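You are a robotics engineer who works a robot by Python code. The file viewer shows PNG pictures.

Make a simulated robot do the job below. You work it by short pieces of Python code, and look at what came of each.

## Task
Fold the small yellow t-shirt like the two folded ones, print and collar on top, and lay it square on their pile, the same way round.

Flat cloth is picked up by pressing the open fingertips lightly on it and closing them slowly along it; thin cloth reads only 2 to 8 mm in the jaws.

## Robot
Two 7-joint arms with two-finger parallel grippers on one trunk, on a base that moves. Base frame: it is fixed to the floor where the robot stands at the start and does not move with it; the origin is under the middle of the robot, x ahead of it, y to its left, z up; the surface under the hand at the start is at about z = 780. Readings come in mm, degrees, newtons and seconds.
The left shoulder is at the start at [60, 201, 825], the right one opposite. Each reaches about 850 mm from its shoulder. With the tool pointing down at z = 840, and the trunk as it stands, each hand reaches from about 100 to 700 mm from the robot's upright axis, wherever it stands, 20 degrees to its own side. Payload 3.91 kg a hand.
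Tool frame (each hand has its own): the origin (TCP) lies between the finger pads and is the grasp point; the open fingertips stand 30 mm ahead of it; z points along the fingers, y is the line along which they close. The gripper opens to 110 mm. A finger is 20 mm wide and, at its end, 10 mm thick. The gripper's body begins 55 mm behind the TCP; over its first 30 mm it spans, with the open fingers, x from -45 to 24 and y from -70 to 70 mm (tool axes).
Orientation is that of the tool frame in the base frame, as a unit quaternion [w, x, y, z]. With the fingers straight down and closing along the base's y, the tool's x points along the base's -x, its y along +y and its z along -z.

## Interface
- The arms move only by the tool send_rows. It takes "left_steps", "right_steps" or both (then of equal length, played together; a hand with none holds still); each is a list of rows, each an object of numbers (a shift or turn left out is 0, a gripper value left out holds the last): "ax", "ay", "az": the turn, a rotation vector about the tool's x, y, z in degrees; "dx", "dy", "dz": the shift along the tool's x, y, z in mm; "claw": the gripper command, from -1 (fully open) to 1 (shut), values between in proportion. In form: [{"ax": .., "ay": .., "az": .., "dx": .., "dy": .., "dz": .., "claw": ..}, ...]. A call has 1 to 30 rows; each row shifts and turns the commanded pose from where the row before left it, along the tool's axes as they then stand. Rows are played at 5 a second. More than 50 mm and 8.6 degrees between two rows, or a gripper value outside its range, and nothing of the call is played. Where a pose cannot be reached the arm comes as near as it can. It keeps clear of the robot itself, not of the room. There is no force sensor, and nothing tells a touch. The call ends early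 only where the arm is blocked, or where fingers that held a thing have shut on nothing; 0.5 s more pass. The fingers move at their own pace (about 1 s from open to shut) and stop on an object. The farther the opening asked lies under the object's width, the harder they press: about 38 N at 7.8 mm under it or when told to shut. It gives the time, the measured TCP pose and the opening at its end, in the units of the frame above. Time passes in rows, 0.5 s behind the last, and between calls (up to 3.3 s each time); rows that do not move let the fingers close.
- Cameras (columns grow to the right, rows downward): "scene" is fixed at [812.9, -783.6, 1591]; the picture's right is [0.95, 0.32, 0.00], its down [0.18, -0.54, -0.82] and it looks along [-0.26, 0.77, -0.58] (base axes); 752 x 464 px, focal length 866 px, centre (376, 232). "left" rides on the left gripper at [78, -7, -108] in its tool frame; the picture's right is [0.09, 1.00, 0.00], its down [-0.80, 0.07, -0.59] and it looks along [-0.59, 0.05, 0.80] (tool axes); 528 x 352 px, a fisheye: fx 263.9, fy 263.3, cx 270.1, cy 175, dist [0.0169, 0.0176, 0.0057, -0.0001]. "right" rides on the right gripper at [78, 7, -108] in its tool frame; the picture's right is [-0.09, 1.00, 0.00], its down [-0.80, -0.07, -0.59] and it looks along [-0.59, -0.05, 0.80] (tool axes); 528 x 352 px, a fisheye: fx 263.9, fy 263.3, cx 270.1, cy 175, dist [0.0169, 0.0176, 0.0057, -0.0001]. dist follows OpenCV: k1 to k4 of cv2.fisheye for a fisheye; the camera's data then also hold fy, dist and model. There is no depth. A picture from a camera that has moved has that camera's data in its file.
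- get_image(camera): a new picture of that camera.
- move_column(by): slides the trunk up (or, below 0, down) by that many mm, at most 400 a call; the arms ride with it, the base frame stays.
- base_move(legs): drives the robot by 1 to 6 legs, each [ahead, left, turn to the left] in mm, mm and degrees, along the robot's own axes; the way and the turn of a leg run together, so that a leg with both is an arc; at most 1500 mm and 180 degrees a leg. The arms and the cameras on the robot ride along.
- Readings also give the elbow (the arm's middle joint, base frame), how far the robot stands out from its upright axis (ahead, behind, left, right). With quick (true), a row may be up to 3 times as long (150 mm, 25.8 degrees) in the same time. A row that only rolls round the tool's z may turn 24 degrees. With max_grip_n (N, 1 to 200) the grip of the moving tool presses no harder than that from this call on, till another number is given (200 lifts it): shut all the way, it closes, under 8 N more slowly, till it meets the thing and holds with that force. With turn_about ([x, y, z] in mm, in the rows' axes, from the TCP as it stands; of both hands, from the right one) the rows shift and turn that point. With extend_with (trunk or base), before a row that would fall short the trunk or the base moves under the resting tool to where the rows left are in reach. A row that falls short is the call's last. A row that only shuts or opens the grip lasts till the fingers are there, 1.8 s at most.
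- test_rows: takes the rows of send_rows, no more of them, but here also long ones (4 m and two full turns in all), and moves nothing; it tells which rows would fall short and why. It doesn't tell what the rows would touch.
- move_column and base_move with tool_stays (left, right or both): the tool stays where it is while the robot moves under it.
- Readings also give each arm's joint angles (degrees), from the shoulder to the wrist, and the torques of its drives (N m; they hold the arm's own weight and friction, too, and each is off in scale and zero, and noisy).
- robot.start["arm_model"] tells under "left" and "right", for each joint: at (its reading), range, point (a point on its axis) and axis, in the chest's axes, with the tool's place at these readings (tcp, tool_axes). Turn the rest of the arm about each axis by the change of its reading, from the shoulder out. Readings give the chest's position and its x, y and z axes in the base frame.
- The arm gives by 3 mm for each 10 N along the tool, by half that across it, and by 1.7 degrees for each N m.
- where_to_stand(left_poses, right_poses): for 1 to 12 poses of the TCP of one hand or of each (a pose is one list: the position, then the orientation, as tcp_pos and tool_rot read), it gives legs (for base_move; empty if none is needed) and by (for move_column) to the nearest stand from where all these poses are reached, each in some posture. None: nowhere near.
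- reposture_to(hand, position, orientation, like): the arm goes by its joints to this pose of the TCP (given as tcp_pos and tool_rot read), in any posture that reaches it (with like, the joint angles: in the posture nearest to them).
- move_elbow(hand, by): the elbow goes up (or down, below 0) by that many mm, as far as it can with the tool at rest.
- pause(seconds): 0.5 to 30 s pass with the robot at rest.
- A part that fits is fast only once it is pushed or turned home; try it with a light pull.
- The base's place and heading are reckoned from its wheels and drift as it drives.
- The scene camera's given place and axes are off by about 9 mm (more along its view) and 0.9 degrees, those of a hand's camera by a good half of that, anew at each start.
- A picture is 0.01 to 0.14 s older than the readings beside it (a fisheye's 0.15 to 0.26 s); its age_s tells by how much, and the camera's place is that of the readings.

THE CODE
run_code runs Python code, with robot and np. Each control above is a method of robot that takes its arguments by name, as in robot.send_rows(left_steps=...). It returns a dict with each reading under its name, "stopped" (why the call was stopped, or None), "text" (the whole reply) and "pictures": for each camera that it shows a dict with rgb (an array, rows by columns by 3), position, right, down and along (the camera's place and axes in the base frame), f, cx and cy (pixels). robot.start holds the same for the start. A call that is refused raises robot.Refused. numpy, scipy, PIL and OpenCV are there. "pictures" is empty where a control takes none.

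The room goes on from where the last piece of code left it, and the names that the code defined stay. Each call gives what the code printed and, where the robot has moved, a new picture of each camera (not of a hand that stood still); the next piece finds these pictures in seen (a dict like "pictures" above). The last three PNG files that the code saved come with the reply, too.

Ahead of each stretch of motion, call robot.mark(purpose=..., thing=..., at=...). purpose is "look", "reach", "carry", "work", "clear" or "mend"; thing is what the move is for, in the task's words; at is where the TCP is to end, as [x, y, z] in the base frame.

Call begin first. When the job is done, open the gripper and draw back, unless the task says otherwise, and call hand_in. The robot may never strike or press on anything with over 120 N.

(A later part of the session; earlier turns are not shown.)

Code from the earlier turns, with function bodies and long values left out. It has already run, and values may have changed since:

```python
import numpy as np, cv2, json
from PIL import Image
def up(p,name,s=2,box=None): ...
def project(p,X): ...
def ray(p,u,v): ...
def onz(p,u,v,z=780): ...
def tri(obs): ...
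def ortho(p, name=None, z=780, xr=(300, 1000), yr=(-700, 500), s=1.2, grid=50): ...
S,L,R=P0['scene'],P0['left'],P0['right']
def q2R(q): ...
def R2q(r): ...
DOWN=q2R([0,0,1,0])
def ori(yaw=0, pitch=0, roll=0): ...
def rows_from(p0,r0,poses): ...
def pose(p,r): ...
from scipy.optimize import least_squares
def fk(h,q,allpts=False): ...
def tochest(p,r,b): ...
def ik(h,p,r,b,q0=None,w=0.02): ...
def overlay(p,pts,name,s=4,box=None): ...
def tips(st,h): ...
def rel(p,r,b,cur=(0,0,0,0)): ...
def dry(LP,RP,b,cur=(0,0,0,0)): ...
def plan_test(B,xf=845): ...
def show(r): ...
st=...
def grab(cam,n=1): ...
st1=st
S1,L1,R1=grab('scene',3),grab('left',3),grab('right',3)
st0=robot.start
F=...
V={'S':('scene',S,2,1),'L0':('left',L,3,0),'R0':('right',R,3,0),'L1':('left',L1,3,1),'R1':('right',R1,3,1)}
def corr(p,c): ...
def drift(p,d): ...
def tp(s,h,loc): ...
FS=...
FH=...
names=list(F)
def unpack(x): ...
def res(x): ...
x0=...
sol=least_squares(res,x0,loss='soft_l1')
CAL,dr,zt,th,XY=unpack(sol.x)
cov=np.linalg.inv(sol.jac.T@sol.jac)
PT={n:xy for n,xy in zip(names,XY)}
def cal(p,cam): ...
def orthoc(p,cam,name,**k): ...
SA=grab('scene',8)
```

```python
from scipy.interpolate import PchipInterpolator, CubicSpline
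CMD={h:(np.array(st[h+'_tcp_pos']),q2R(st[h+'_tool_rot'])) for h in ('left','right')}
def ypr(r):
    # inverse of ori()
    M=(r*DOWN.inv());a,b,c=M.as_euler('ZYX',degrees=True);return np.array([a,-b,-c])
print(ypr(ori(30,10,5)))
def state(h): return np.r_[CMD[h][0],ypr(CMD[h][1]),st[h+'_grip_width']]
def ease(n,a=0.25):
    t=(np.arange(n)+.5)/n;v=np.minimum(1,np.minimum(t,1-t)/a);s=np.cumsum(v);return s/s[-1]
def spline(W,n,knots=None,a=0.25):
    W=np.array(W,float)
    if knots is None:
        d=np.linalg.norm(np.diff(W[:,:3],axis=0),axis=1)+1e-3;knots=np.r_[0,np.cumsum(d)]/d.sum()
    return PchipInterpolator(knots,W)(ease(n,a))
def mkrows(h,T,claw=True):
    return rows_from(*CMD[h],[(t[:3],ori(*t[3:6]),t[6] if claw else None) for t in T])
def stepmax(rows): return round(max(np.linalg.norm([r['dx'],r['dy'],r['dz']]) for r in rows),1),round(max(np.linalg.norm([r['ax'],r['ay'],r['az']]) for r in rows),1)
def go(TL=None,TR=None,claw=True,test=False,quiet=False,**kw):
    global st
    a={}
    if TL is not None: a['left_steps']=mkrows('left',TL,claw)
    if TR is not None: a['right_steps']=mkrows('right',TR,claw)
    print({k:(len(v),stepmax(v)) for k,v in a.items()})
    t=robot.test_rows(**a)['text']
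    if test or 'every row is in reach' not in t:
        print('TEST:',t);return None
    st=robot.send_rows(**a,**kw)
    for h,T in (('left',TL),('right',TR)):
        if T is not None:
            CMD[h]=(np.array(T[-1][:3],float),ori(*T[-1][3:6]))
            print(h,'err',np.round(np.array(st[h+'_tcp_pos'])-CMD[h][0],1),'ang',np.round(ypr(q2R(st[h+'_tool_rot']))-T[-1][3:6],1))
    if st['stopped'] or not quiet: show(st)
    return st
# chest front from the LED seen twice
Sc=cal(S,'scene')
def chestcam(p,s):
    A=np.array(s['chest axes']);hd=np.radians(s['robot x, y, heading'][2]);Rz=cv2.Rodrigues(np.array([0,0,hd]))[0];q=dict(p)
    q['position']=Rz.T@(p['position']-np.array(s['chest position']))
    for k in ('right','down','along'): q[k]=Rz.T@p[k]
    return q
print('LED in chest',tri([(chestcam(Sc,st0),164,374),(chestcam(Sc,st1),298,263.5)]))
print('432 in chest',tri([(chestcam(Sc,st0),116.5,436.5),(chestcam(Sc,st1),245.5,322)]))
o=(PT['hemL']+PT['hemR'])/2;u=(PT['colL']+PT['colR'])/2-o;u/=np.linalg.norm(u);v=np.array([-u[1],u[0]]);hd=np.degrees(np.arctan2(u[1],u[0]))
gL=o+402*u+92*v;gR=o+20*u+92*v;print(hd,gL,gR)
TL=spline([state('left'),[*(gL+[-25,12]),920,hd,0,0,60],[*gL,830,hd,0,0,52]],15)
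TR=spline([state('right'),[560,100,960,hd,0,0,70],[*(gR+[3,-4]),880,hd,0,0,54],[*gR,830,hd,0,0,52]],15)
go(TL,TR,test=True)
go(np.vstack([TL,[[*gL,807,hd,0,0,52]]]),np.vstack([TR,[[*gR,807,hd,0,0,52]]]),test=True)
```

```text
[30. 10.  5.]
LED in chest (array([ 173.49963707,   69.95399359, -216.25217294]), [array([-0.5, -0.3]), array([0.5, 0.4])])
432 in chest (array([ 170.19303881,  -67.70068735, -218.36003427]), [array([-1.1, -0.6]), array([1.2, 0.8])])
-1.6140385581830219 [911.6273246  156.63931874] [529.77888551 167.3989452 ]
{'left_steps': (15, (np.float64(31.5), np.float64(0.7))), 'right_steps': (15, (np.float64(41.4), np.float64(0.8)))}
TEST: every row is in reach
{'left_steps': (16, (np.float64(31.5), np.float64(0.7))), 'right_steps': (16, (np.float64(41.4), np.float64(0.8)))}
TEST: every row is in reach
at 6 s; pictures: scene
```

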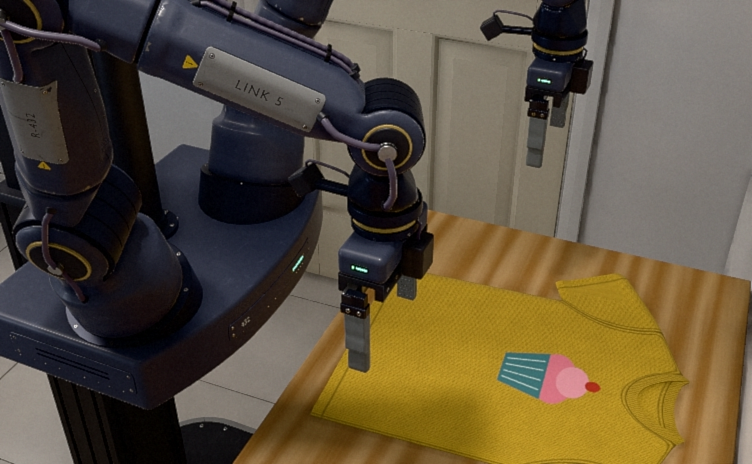

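```python
robot.mark(purpose='reach',thing='small yellow t-shirt, left fold line at shoulder and hem',at=[float(gL[0]),float(gL[1]),809])
TL=spline([state('left'),[*(gL+[-25,12]),920,hd,0,0,60],[*gL,821,hd,0,0,52]],15)
TR=spline([state('right'),[560,100,960,hd,0,0,70],[*(gR+[3,-4]),880,hd,0,0,54],[*gR,821,hd,0,0,52]],15)
go(TL,TR);st2=st
S2,L2,R2=grab('scene',2),grab('left',2),grab('right',2)
up(S2,'s.png',2);up(L2,'l.png',3);up(R2,'r.png',3)
```

```text
{'left_steps': (15, (np.float64(32.4), np.float64(0.8))), 'right_steps': (15, (np.float64(41.8), np.float64(0.8)))}
left err [-1.5  0.4  1.5] ang [ 0.  -0.1  0.1]
right err [-1.  -0.6  0.6] ang [ 0.   0.1 -0. ]
None t 10.3
left [910.1, 157.0, 822.5] [-0.001, 0.014, 1.0, -0.001] w 52.8 q [-2.6, 75.4, -3.7, 40.9, -18.1, 65.4, 13.8] tq [-9.08, -19.98, 1.39, -7.65, 0.09, 0.02, 0.01] el [635.0, 232.0, 1159.0]
right [528.8, 166.8, 821.6] [0.001, 0.014, 1.0, 0.0] w 53.0 q [-51.1, 65.0, 2.9, 101.6, -28.2, 32.7, 74.8] tq [-4.41, -14.61, 1.54, -3.06, -0.01, 0.01, 0.03] el [475.9, 5.0, 1290.0]
base [225.9, 58.5, -5.8] chest [230.3, 57.0, 1073.9] [720.0, 290.0, 290.0, 300.0]
at 10 s; pictures: scene, right, left, s.png, l.png, r.png
```

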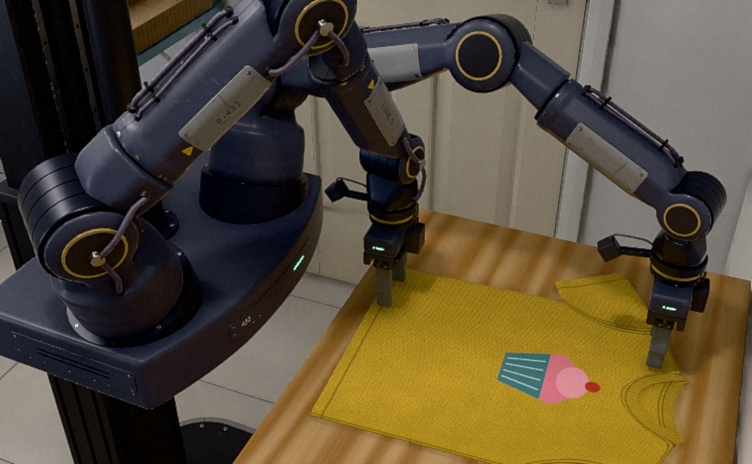

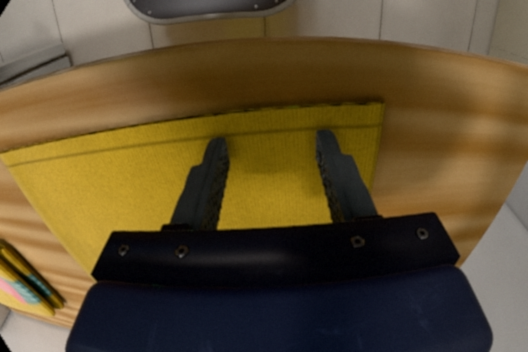

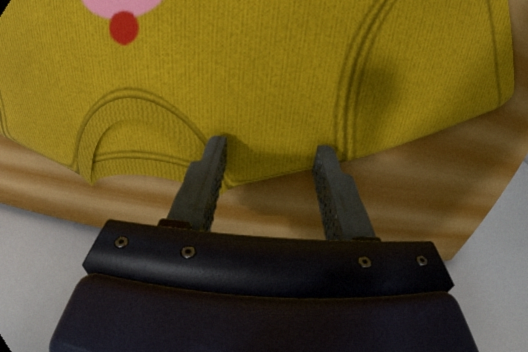

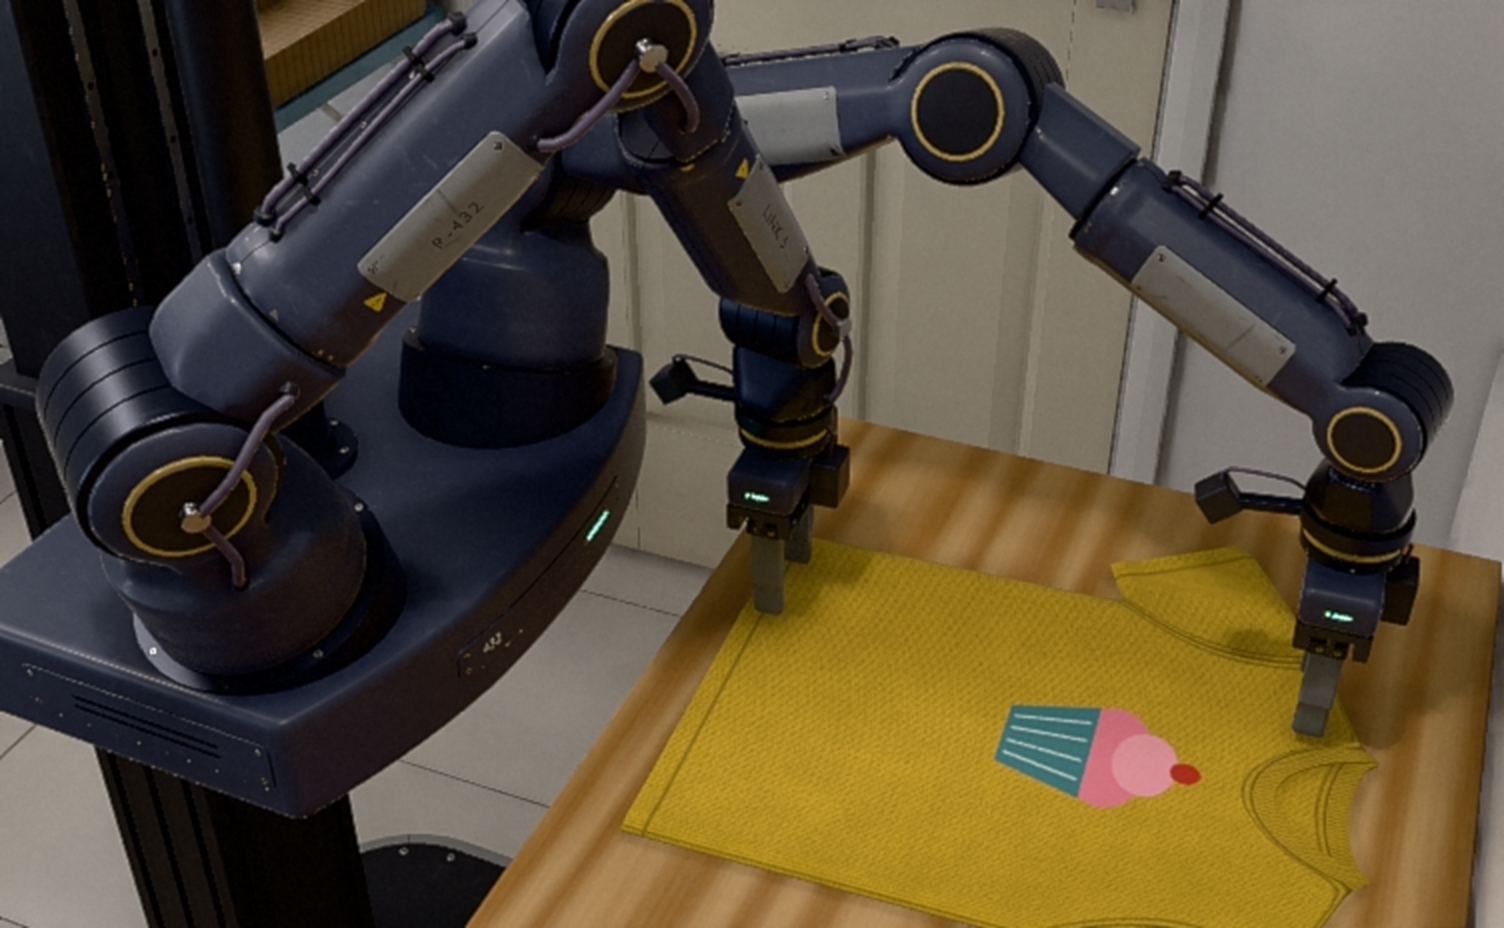

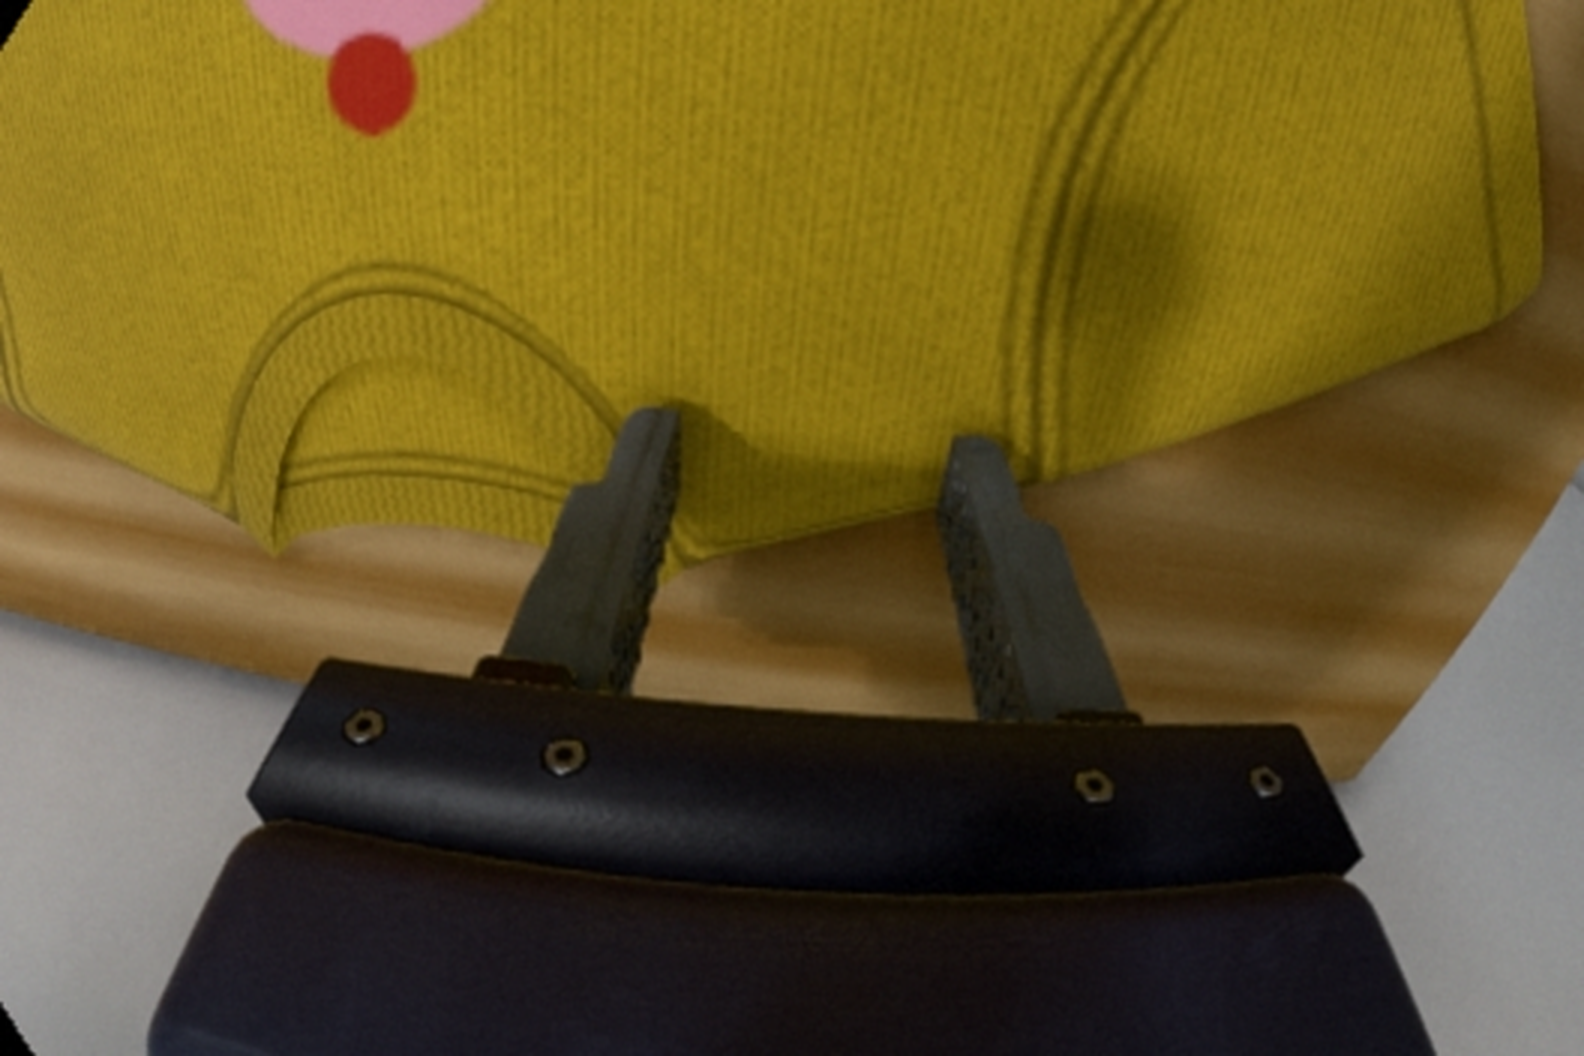

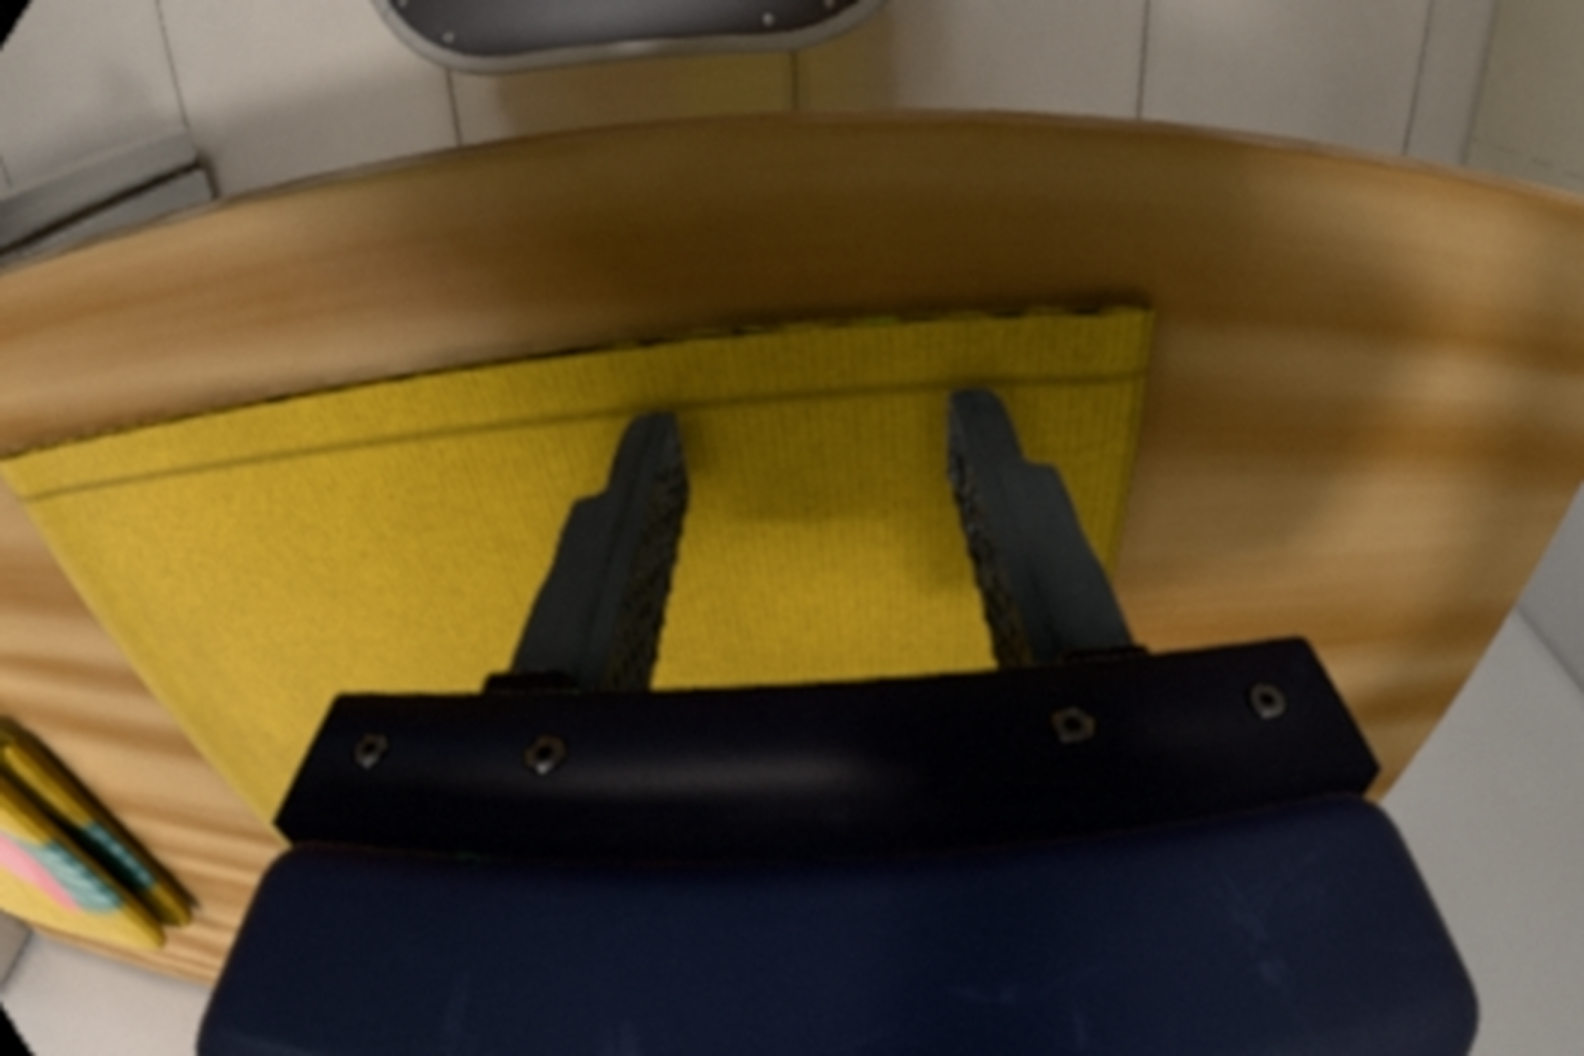

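```python
V['L2']=('left',L2,3,1);V['R2']=('right',R2,3,1)
F['hemL']['R2']=(1153,309);F['colR']['L2']=(275,555);F['tBL']['L2']=(1356,778);F['slLtop']['L2']=(1541,292)
F['cherry']={'S':(1185,774),'L2':(372,84)}
F['neck']={'S':(1246,800),'L2':(392,266)}
del F['neck']
F['hemLs']={'S':(802,537),'R2':(1146,373),'L0':(789,308)}
F['hemRs']={'S':(643,834),'R2':(25,498),'R0':(979,378),'L0':(229,275)}
FS+=[(st2,'right',[0,-34.5,30],(767/2,612/2),1),(st2,'left',[0,-34.5,30],(1307/2,734/2),1)]
names=list(F)
x0=np.r_[sol.x[:23],np.concatenate([onz(V[list(F[n])[0]][1],*(np.array(list(F[n].values())[0])/V[list(F[n])[0]][2]))[:2] for n in names])]
sol=least_squares(res,x0,loss='soft_l1');CAL,dr,zt,th,XY=unpack(sol.x)
cov=np.linalg.inv(sol.jac.T@sol.jac)
print({k:np.round(v,2) for k,v in CAL.items()},np.round(dr,2),'table',zt,'+-',cov[21,21]**.5,'th',th,'rms',np.sqrt(np.mean(sol.fun**2)),np.abs(sol.fun).max())
PT={n:xy for n,xy in zip(names,XY)}
for n in names: print(n,np.round(PT[n],1))
o=(PT['hemL']+PT['hemR'])/2;u=(PT['colL']+PT['colR'])/2-o;u/=np.linalg.norm(u);v=np.array([-u[1],u[0]]);print(o+402*u+92*v,o+20*u+92*v)
```

```text
{'scene': array([  5.08,   0.51, -13.89,   0.25,   0.44,   0.46]), 'left': array([-0.08, -5.24,  0.48,  0.92,  0.12, -0.52]), 'right': array([-0.88, -3.11, -2.66,  0.05,  0.38, -0.12])} [ 3.01 -0.95  0.06] table 778.6797457998039 +- 1.2029732169014886 th 3.361437145906602 rms 0.8561356362913973 3.5932845486082345
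hemL [509.9 241. ]
hemR [503.1 -88.2]
slLlow [758.9 274.3]
slLtop [849.1 330.1]
slRlow [ 748.7 -132.4]
slRtop [ 835.9 -190. ]
cbL [716.3  99.4]
cbR [715.3  44.5]
crL [774.6 113.5]
crR [773.1  26.8]
colL [956.4 119.2]
colR [953.4  10.7]
pitL [771.8 236.4]
tFL [488.5 417. ]
tBL [1039.   376.5]
tFR [ 413.7 -574.8]
cherry [836.2  68.4]
hemLs [524.7 240.8]
hemRs [517.4 -88.5]
[910.75632412 158.13316385] [528.8811264  167.89704485]
at 10 s; pictures: none, as the robot has not moved
```

```python
gL=np.array([911.6,157.4]);gR=np.array([529.8,168.2])
TL=np.array([[*gL,z,hd,0,0,52] for z in (815,810,807.5)]);TR=np.array([[*gR,z,hd,0,0,52] for z in (815,810,807.5)])
go(TL,TR,claw=False)
```

```text
{'left_steps': (3, (np.float64(6.0), np.float64(0.0))), 'right_steps': (3, (np.float64(6.1), np.float64(0.0)))}
left err [-0.5 -0.5  4.8] ang [0.1 0.2 0.2]
right err [-0.9  0.4  4.7] ang [ 0.   0.1 -0.1]
None t 11.6
left [911.1, 156.9, 812.3] [0.002, 0.013, 1.0, -0.002] w 48.9 q [-2.2, 76.7, -3.7, 40.1, -18.1, 64.5, 13.7] tq [-5.98, -15.93, 0.87, -5.17, 0.03, -0.06, -0.08] el [636.0, 232.0, 1151.0]
right [528.9, 168.6, 812.2] [0.001, 0.014, 1.0, 0.001] w 51.5 q [-50.4, 66.6, 3.5, 100.8, -30.0, 32.2, 76.3] tq [-2.65, -10.18, 0.58, -1.72, -0.06, 0.0, -0.01] el [482.0, 7.0, 1281.0]
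base [225.9, 58.5, -5.8] chest [229.3, 56.7, 1073.3] [720.0, 290.0, 290.0, 300.0]
at 12 s; pictures: scene, right, left
```

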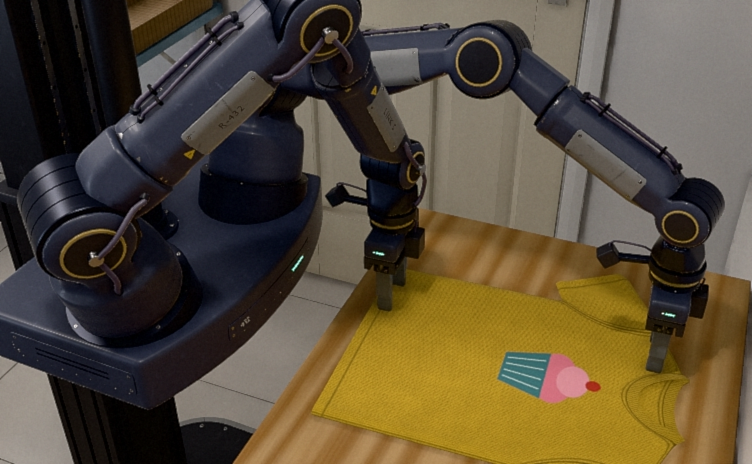

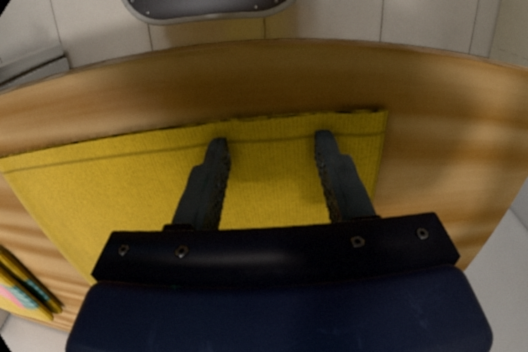

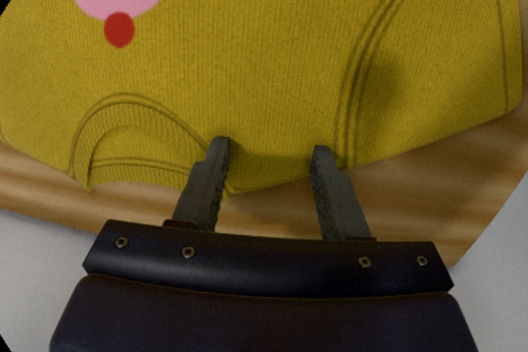

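```python
def claws(ws,hands=('left','right')):
    global st
    rows=[{'claw':float(1-w/55)} for w in ws]
    st=robot.send_rows(**{h+'_steps':rows for h in hands});show(st)
claws([45,39,33,27,21,15,0,0])
S3,L3,R3=grab('scene',2),grab('left',2),grab('right',2)
up(S3,'s.png',3,(290,200,752,464));up(L3,'l.png',3);up(R3,'r.png',5,(130,50,430,250))
```

```text
None t 19.2
left [910.8, 156.5, 812.4] [0.004, 0.013, 1.0, 0.0] w 5.7 q [-2.4, 76.5, -3.9, 40.5, -18.2, 64.3, 14.0] tq [-6.84, -15.67, 0.98, -5.49, 0.04, -0.13, -0.07] el [636.0, 231.0, 1152.0]
right [529.2, 168.7, 812.3] [0.0, 0.013, 1.0, 0.003] w 5.7 q [-50.2, 66.5, 3.7, 100.9, -30.0, 32.1, 76.0] tq [-3.22, -9.64, 0.83, -1.29, 0.04, 0.18, 0.0] el [483.0, 6.0, 1281.0]
base [225.9, 58.5, -5.8] chest [229.4, 56.8, 1073.2] [720.0, 290.0, 290.0, 300.0]
at 19 s; pictures: scene, right, left, s.png, l.png, r.png
```

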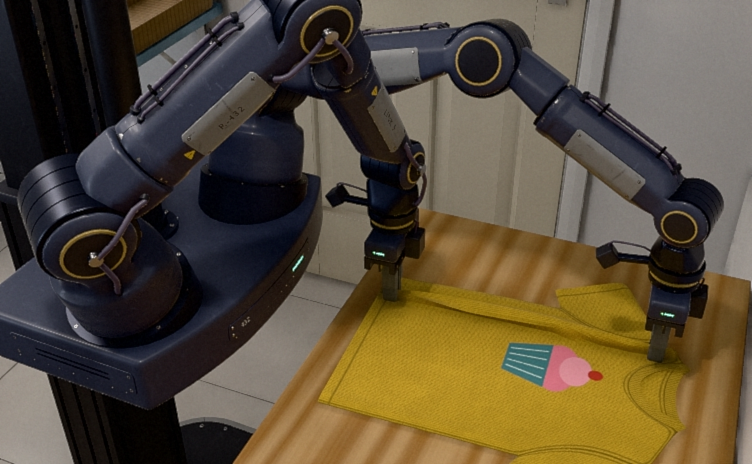

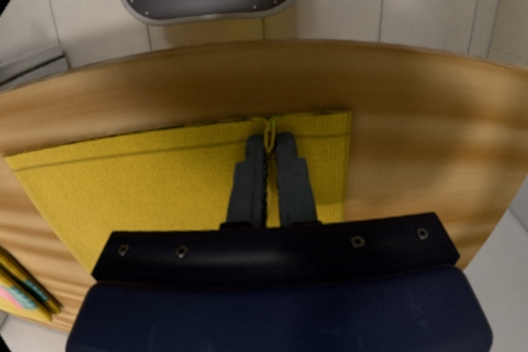

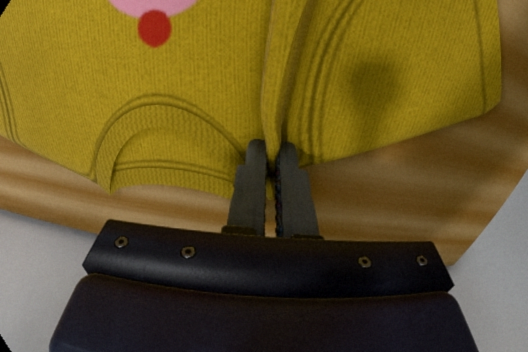

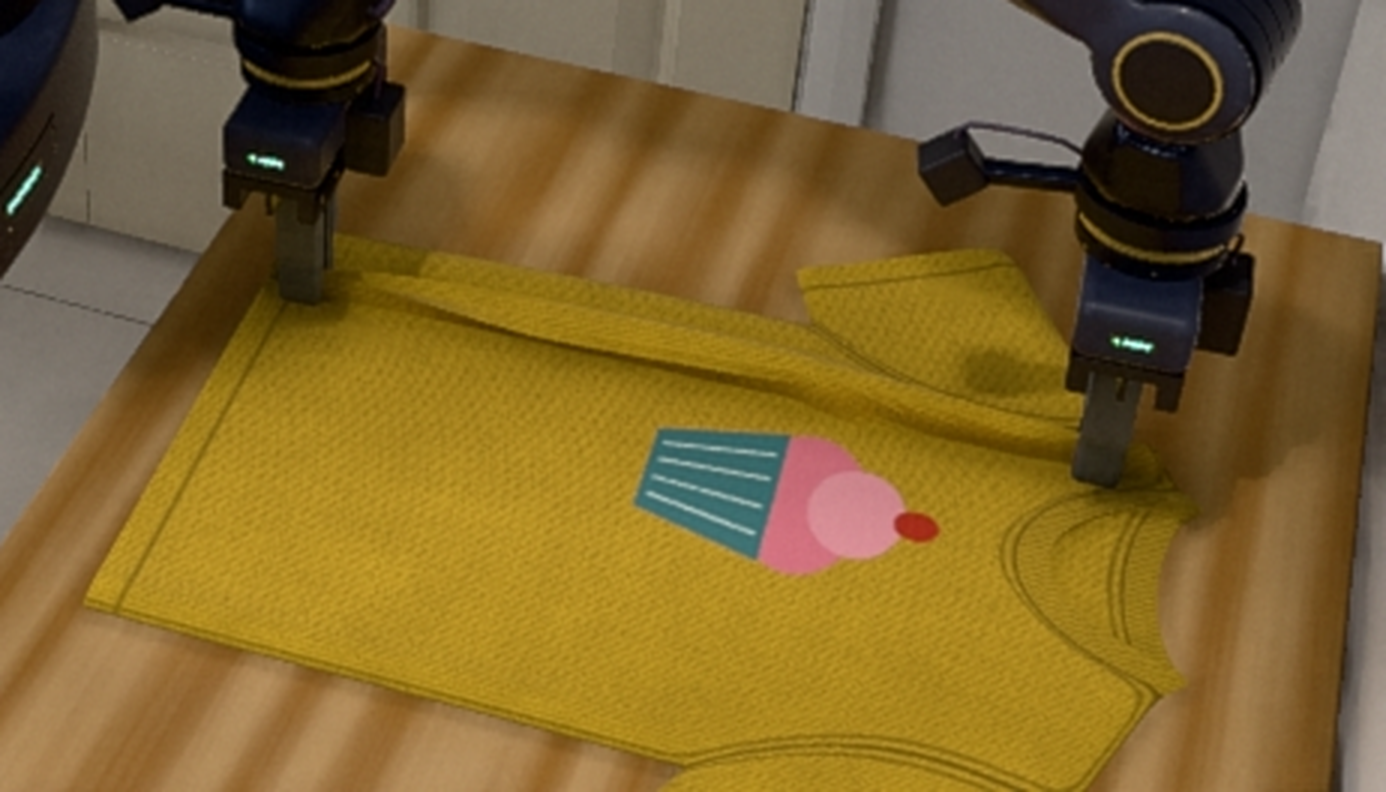

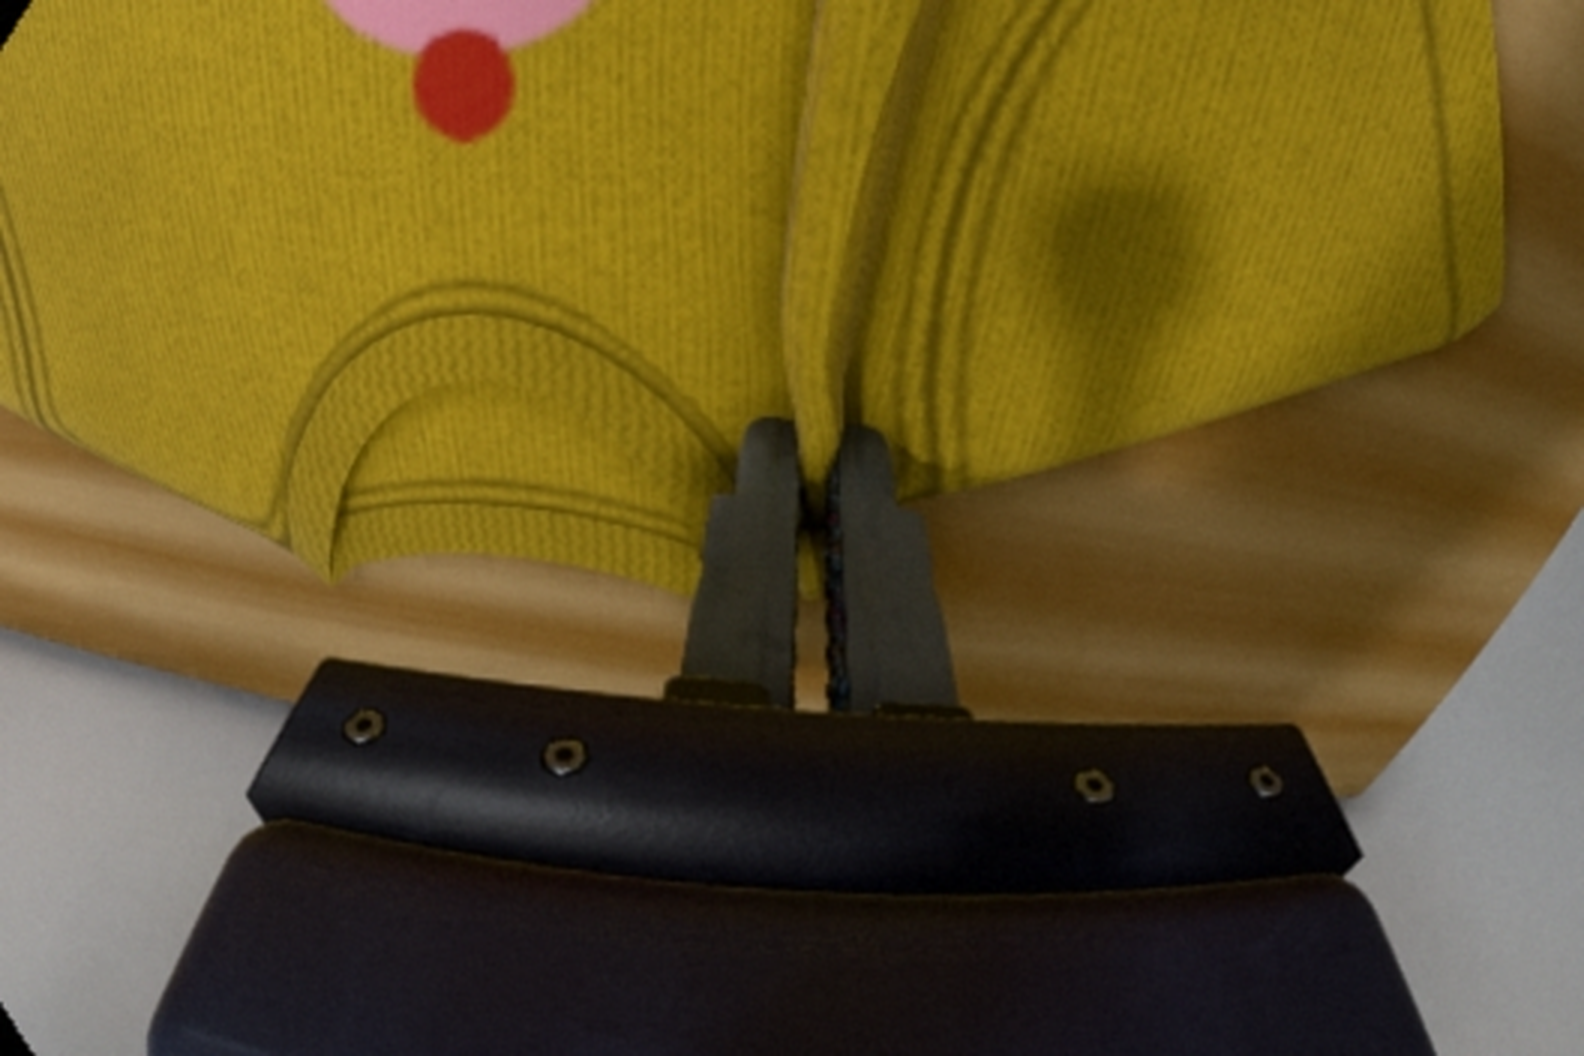

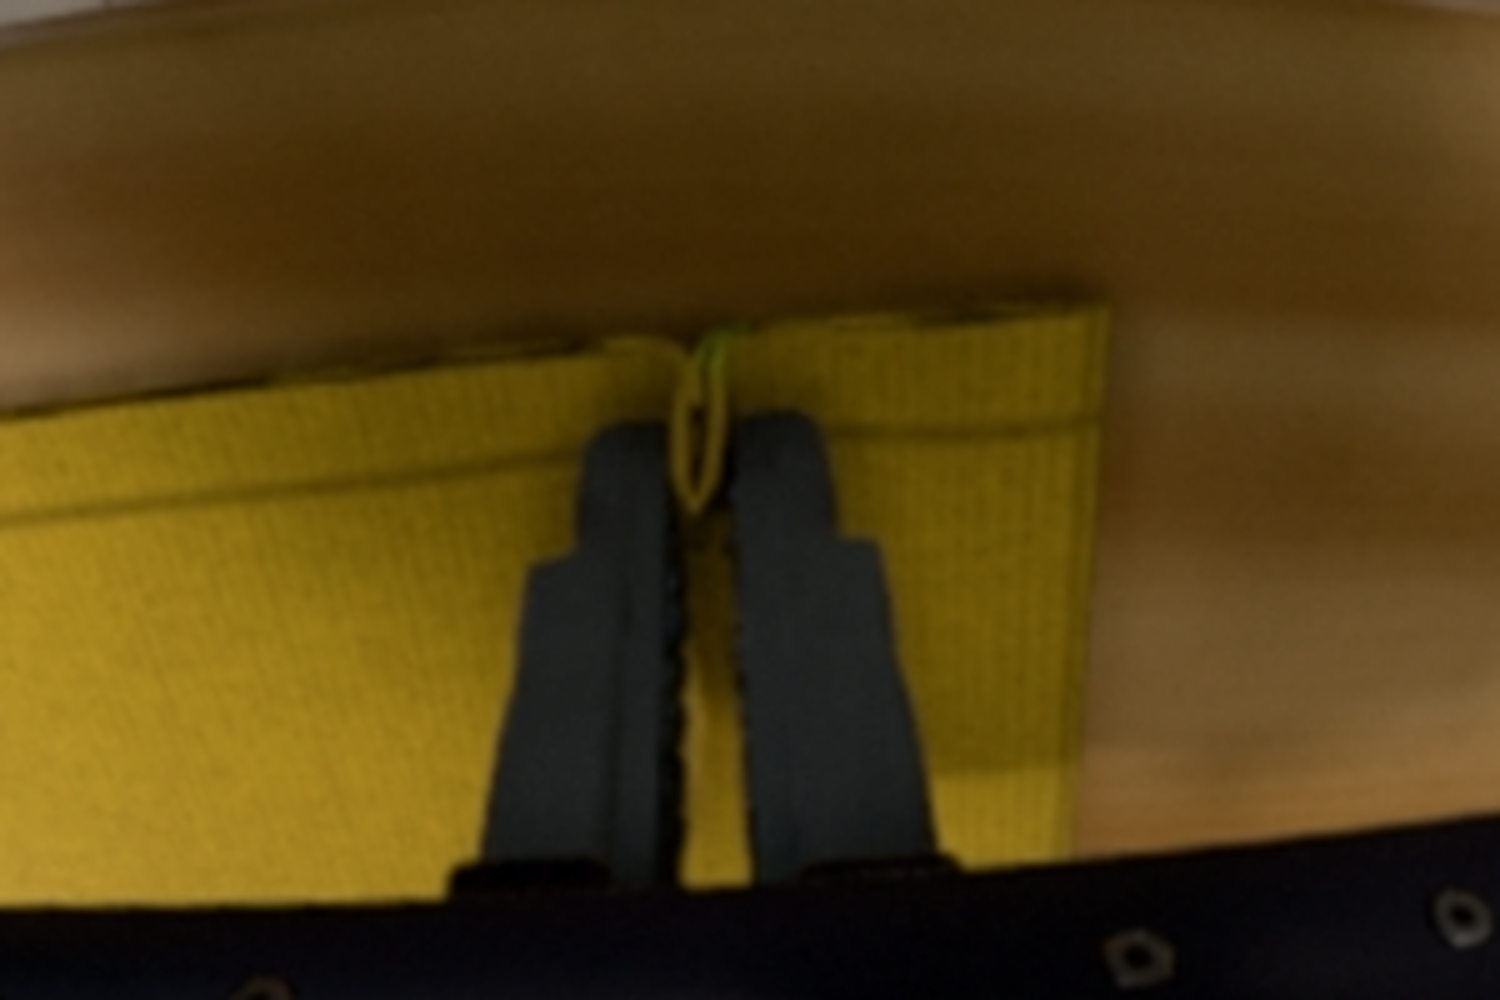

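```python
R3=grab('right',8)
def zoom(p,name,s,box,g=0.7):
    im=np.array(Image.fromarray(p['rgb']).crop(box).resize((int((box[2]-box[0])*s),int((box[3]-box[1])*s)),Image.BICUBIC)).astype(float)
    im=255*np.clip(im/np.percentile(im,99.5),0,1)**g
    Image.fromarray(im.astype(np.uint8)).save(name)
zoom(R3,'r.png',14,(230,100,310,170))
```

```text
at 19 s; pictures: r.png
```

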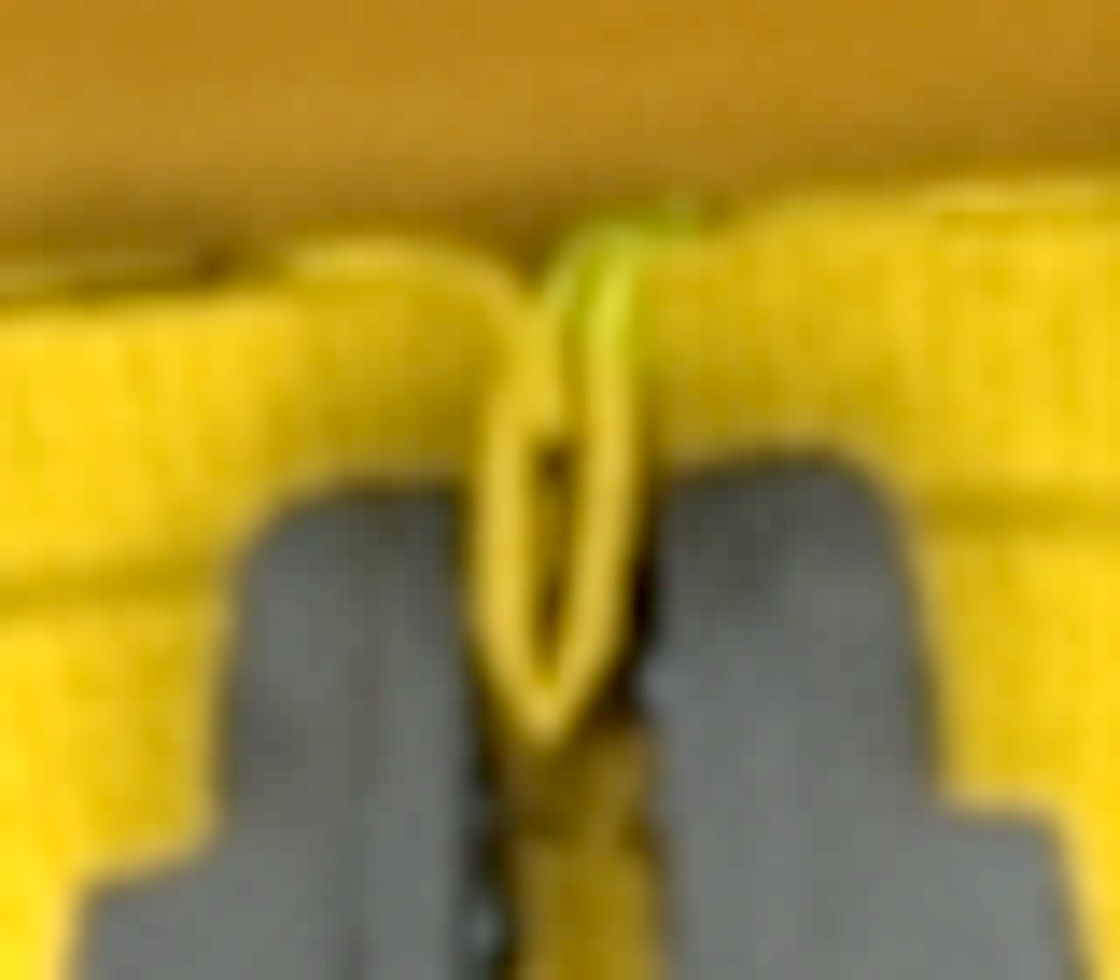

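```python
def pair(Mx,My,z,phi,half,roll=0,w=0,pl=0,pr=0):
    Mx,My,z,phi,half,roll,w,pl,pr=np.broadcast_arrays(Mx,My,z,phi,half,roll,w,pl,pr)
    c,s=np.cos(np.radians(phi)),np.sin(np.radians(phi))
    def one(sg,pi):
        T=[]
        for i in range(len(Mx)):
            r=ori(phi[i],pi[i],roll[i]);tip=np.array([Mx[i]+sg*half[i]*c[i],My[i]+sg*half[i]*s[i],z[i]])
            T.append(np.r_[tip-r.apply([0,0,30]),phi[i],pi[i],roll[i],w[i]])
        return np.array(T)
    return one(1,pl),one(-1,pr)   # z is the fingertips' height
n=26;s=ease(n,.2)
I=lambda k,vals,s: PchipInterpolator(k,vals)(s)
phi=I([0,.18,.45,.8,1],[hd,hd+1,22,70,86],s)
z=I([0,.25,.55,.8,1],[778,935,1075,1125,1130],s)
xr=I([0,.3,.7,1],[529.8,522,495,468],s)
Mx=xr+191.5*np.cos(np.radians(phi));My=I([0,.3,1],[162.8,150,128],s)
TL,TR=pair(Mx,My,z,phi,191.5)
print(np.round(TL[::3,:4]));print(np.round(TR[::3,:4]))
robot.mark(purpose='work',thing='small yellow t-shirt: lift by the fold line to fold its first side and turn it over',at=[float(a) for a in TL[-1][:3]])
go(TL,TR,claw=False)
S4=grab('scene',1);up(S4,'s.png',2)
```

```text
[[ 9.130e+02  1.570e+02  8.110e+02 -2.000e+00]
 [ 9.120e+02  1.550e+02  8.590e+02 -1.000e+00]
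 [ 9.080e+02  1.540e+02  9.440e+02  0.000e+00]
 [ 8.950e+02  1.870e+02  1.022e+03  1.200e+01]
 [ 8.490e+02  2.320e+02  1.089e+03  2.800e+01]
 [ 7.500e+02  2.830e+02  1.130e+03  4.900e+01]
 [ 6.260e+02  3.120e+02  1.154e+03  6.900e+01]
 [ 5.350e+02  3.190e+02  1.159e+03  8.100e+01]
 [ 4.970e+02  3.190e+02  1.160e+03  8.600e+01]]
[[ 5.300e+02  1.680e+02  8.110e+02 -2.000e+00]
 [ 5.290e+02  1.640e+02  8.590e+02 -1.000e+00]
 [ 5.250e+02  1.530e+02  9.440e+02  0.000e+00]
 [ 5.200e+02  1.090e+02  1.022e+03  1.200e+01]
 [ 5.110e+02  5.300e+01  1.089e+03  2.800e+01]
 [ 4.990e+02 -7.000e+00  1.130e+03  4.900e+01]
 [ 4.880e+02 -4.500e+01  1.154e+03  6.900e+01]
 [ 4.750e+02 -5.900e+01  1.159e+03  8.100e+01]
 [ 4.680e+02 -6.300e+01  1.160e+03  8.600e+01]]
{'left_steps': (26, (np.float64(45.7), np.float64(7.4))), 'right_steps': (26, (np.float64(31.5), np.float64(7.4)))}
left err [-0.9 -0.   0.2] ang [-0.1  0.1  0.1]
right err [-1.6 -0.4  1.1] ang [0.1 0.  0.2]
None t 25.6
left [493.8, 319.0, 1160.2] [0.001, -0.681, 0.732, 0.0] w 3.6 q [-17.7, -23.6, -7.2, 114.5, -22.7, 92.7, 102.6] tq [0.85, 0.49, 1.82, -8.44, -0.09, -0.1, 0.01] el [194.0, 408.0, 1350.0]
right [466.4, -63.4, 1161.1] [0.001, -0.683, 0.731, -0.001] w 5.5 q [-24.9, -3.8, 20.6, 112.0, -12.7, 86.1, -44.1] tq [-1.83, -2.27, 1.32, -6.28, -0.1, 0.19, 0.0] el [234.0, -272.0, 1387.0]
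base [225.9, 58.5, -5.8] chest [228.2, 56.7, 1073.2] [310.0, 290.0, 420.0, 400.0]
at 26 s; pictures: scene, right, left, s.png
```

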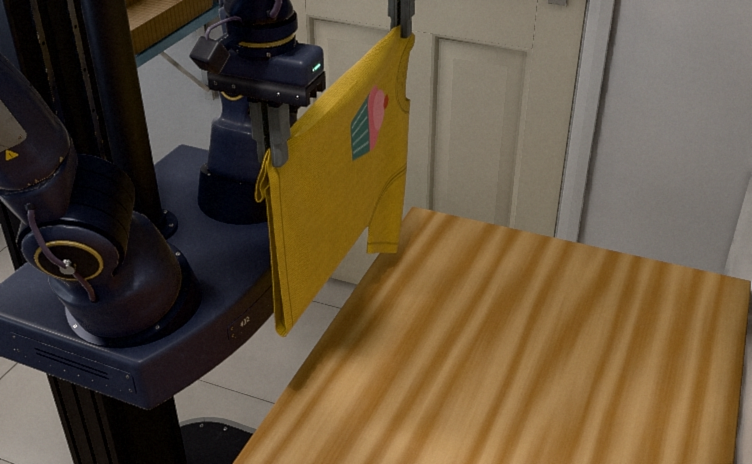

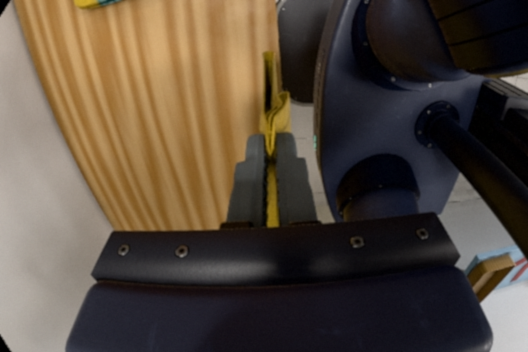

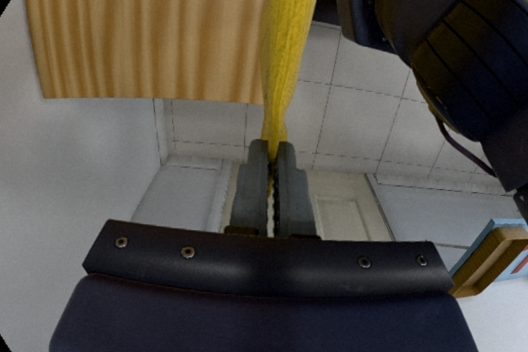

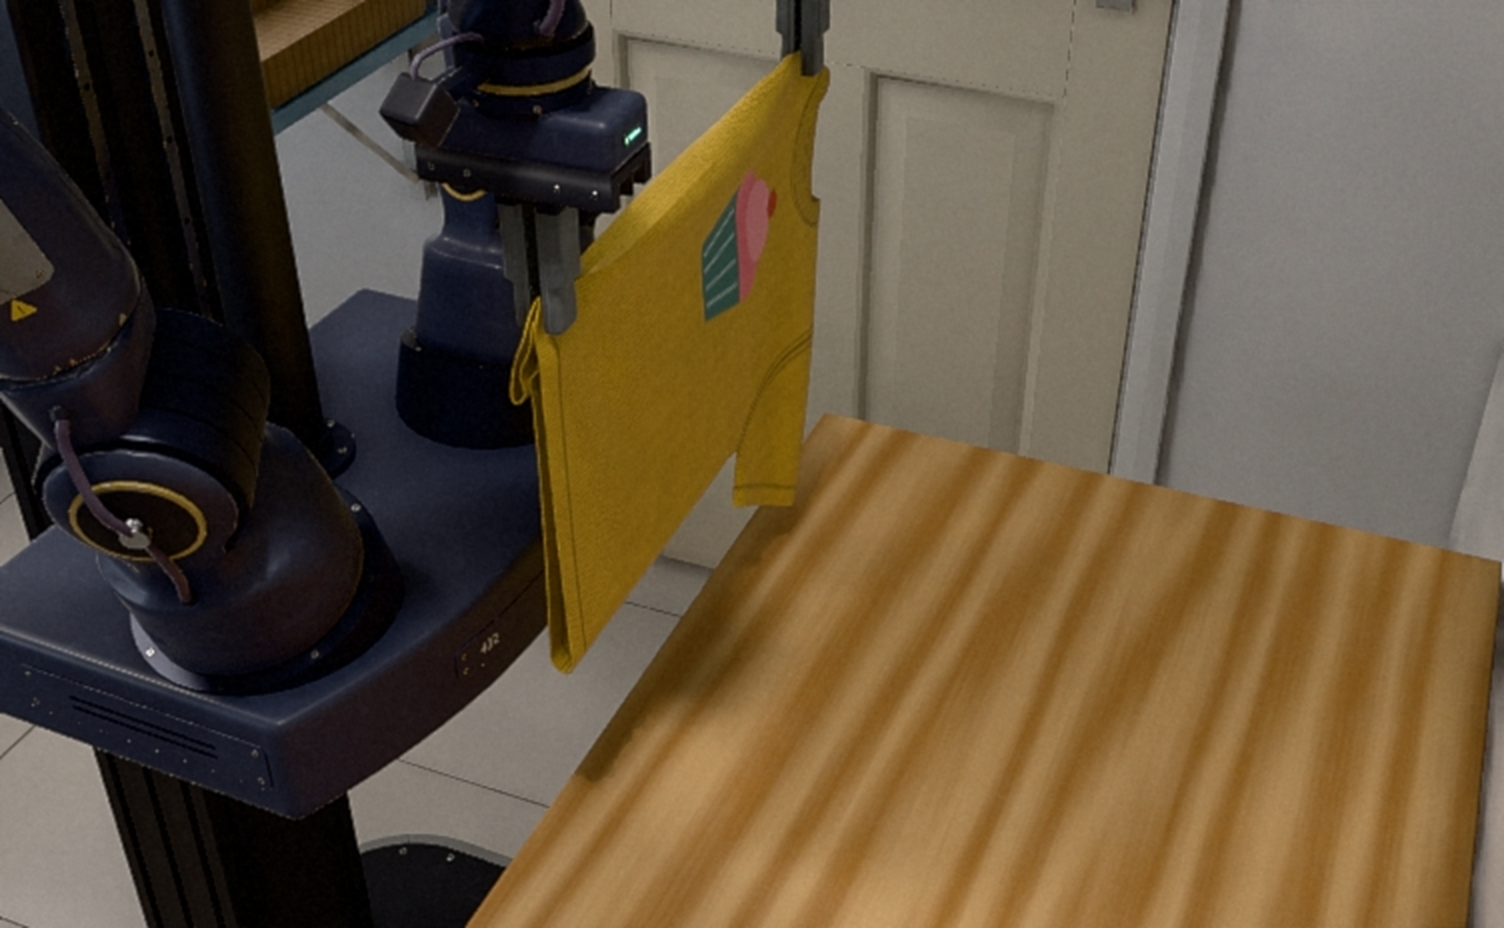

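```python
st4=st
S4,L4,R4=grab('scene',3),grab('left',3),grab('right',3)
zoom(S4,'s.png',5,(240,0,440,260));zoom(L4,'l.png',6,(200,0,360,200));zoom(R4,'r.png',7,(220,30,330,190))
Sc=cal(S4,'scene')
pl,pr=np.array(st['left_tcp_pos']),np.array(st['right_tcp_pos']);nrm=np.cross(pl-pr,[0,0,1]);nrm/=np.linalg.norm(nrm)
def onplane(p,u_,v_,P,n_):
    d=ray(p,u_,v_);return p['position']+d*((P-p['position'])@n_)/(d@n_)
for nm,uv in dict(sl1=(733,504),sl2=(794,506),hem=(565,672),pit=(737,455),flap=(518,402),col=(828,70),col2=(818,200)).items(): print(nm,np.round(onplane(Sc,uv[0]/2,uv[1]/2,pl,nrm)))
```

```text
sl1 [484. 188. 840.]
sl2 [494. 317. 751.]
hem [466. -75. 892.]
pit [485. 196. 879.]
flap [ 464. -100. 1103.]
col [ 498.  374. 1109.]
col2 [ 497.  359. 1010.]
at 26 s; pictures: s.png, l.png, r.png
```

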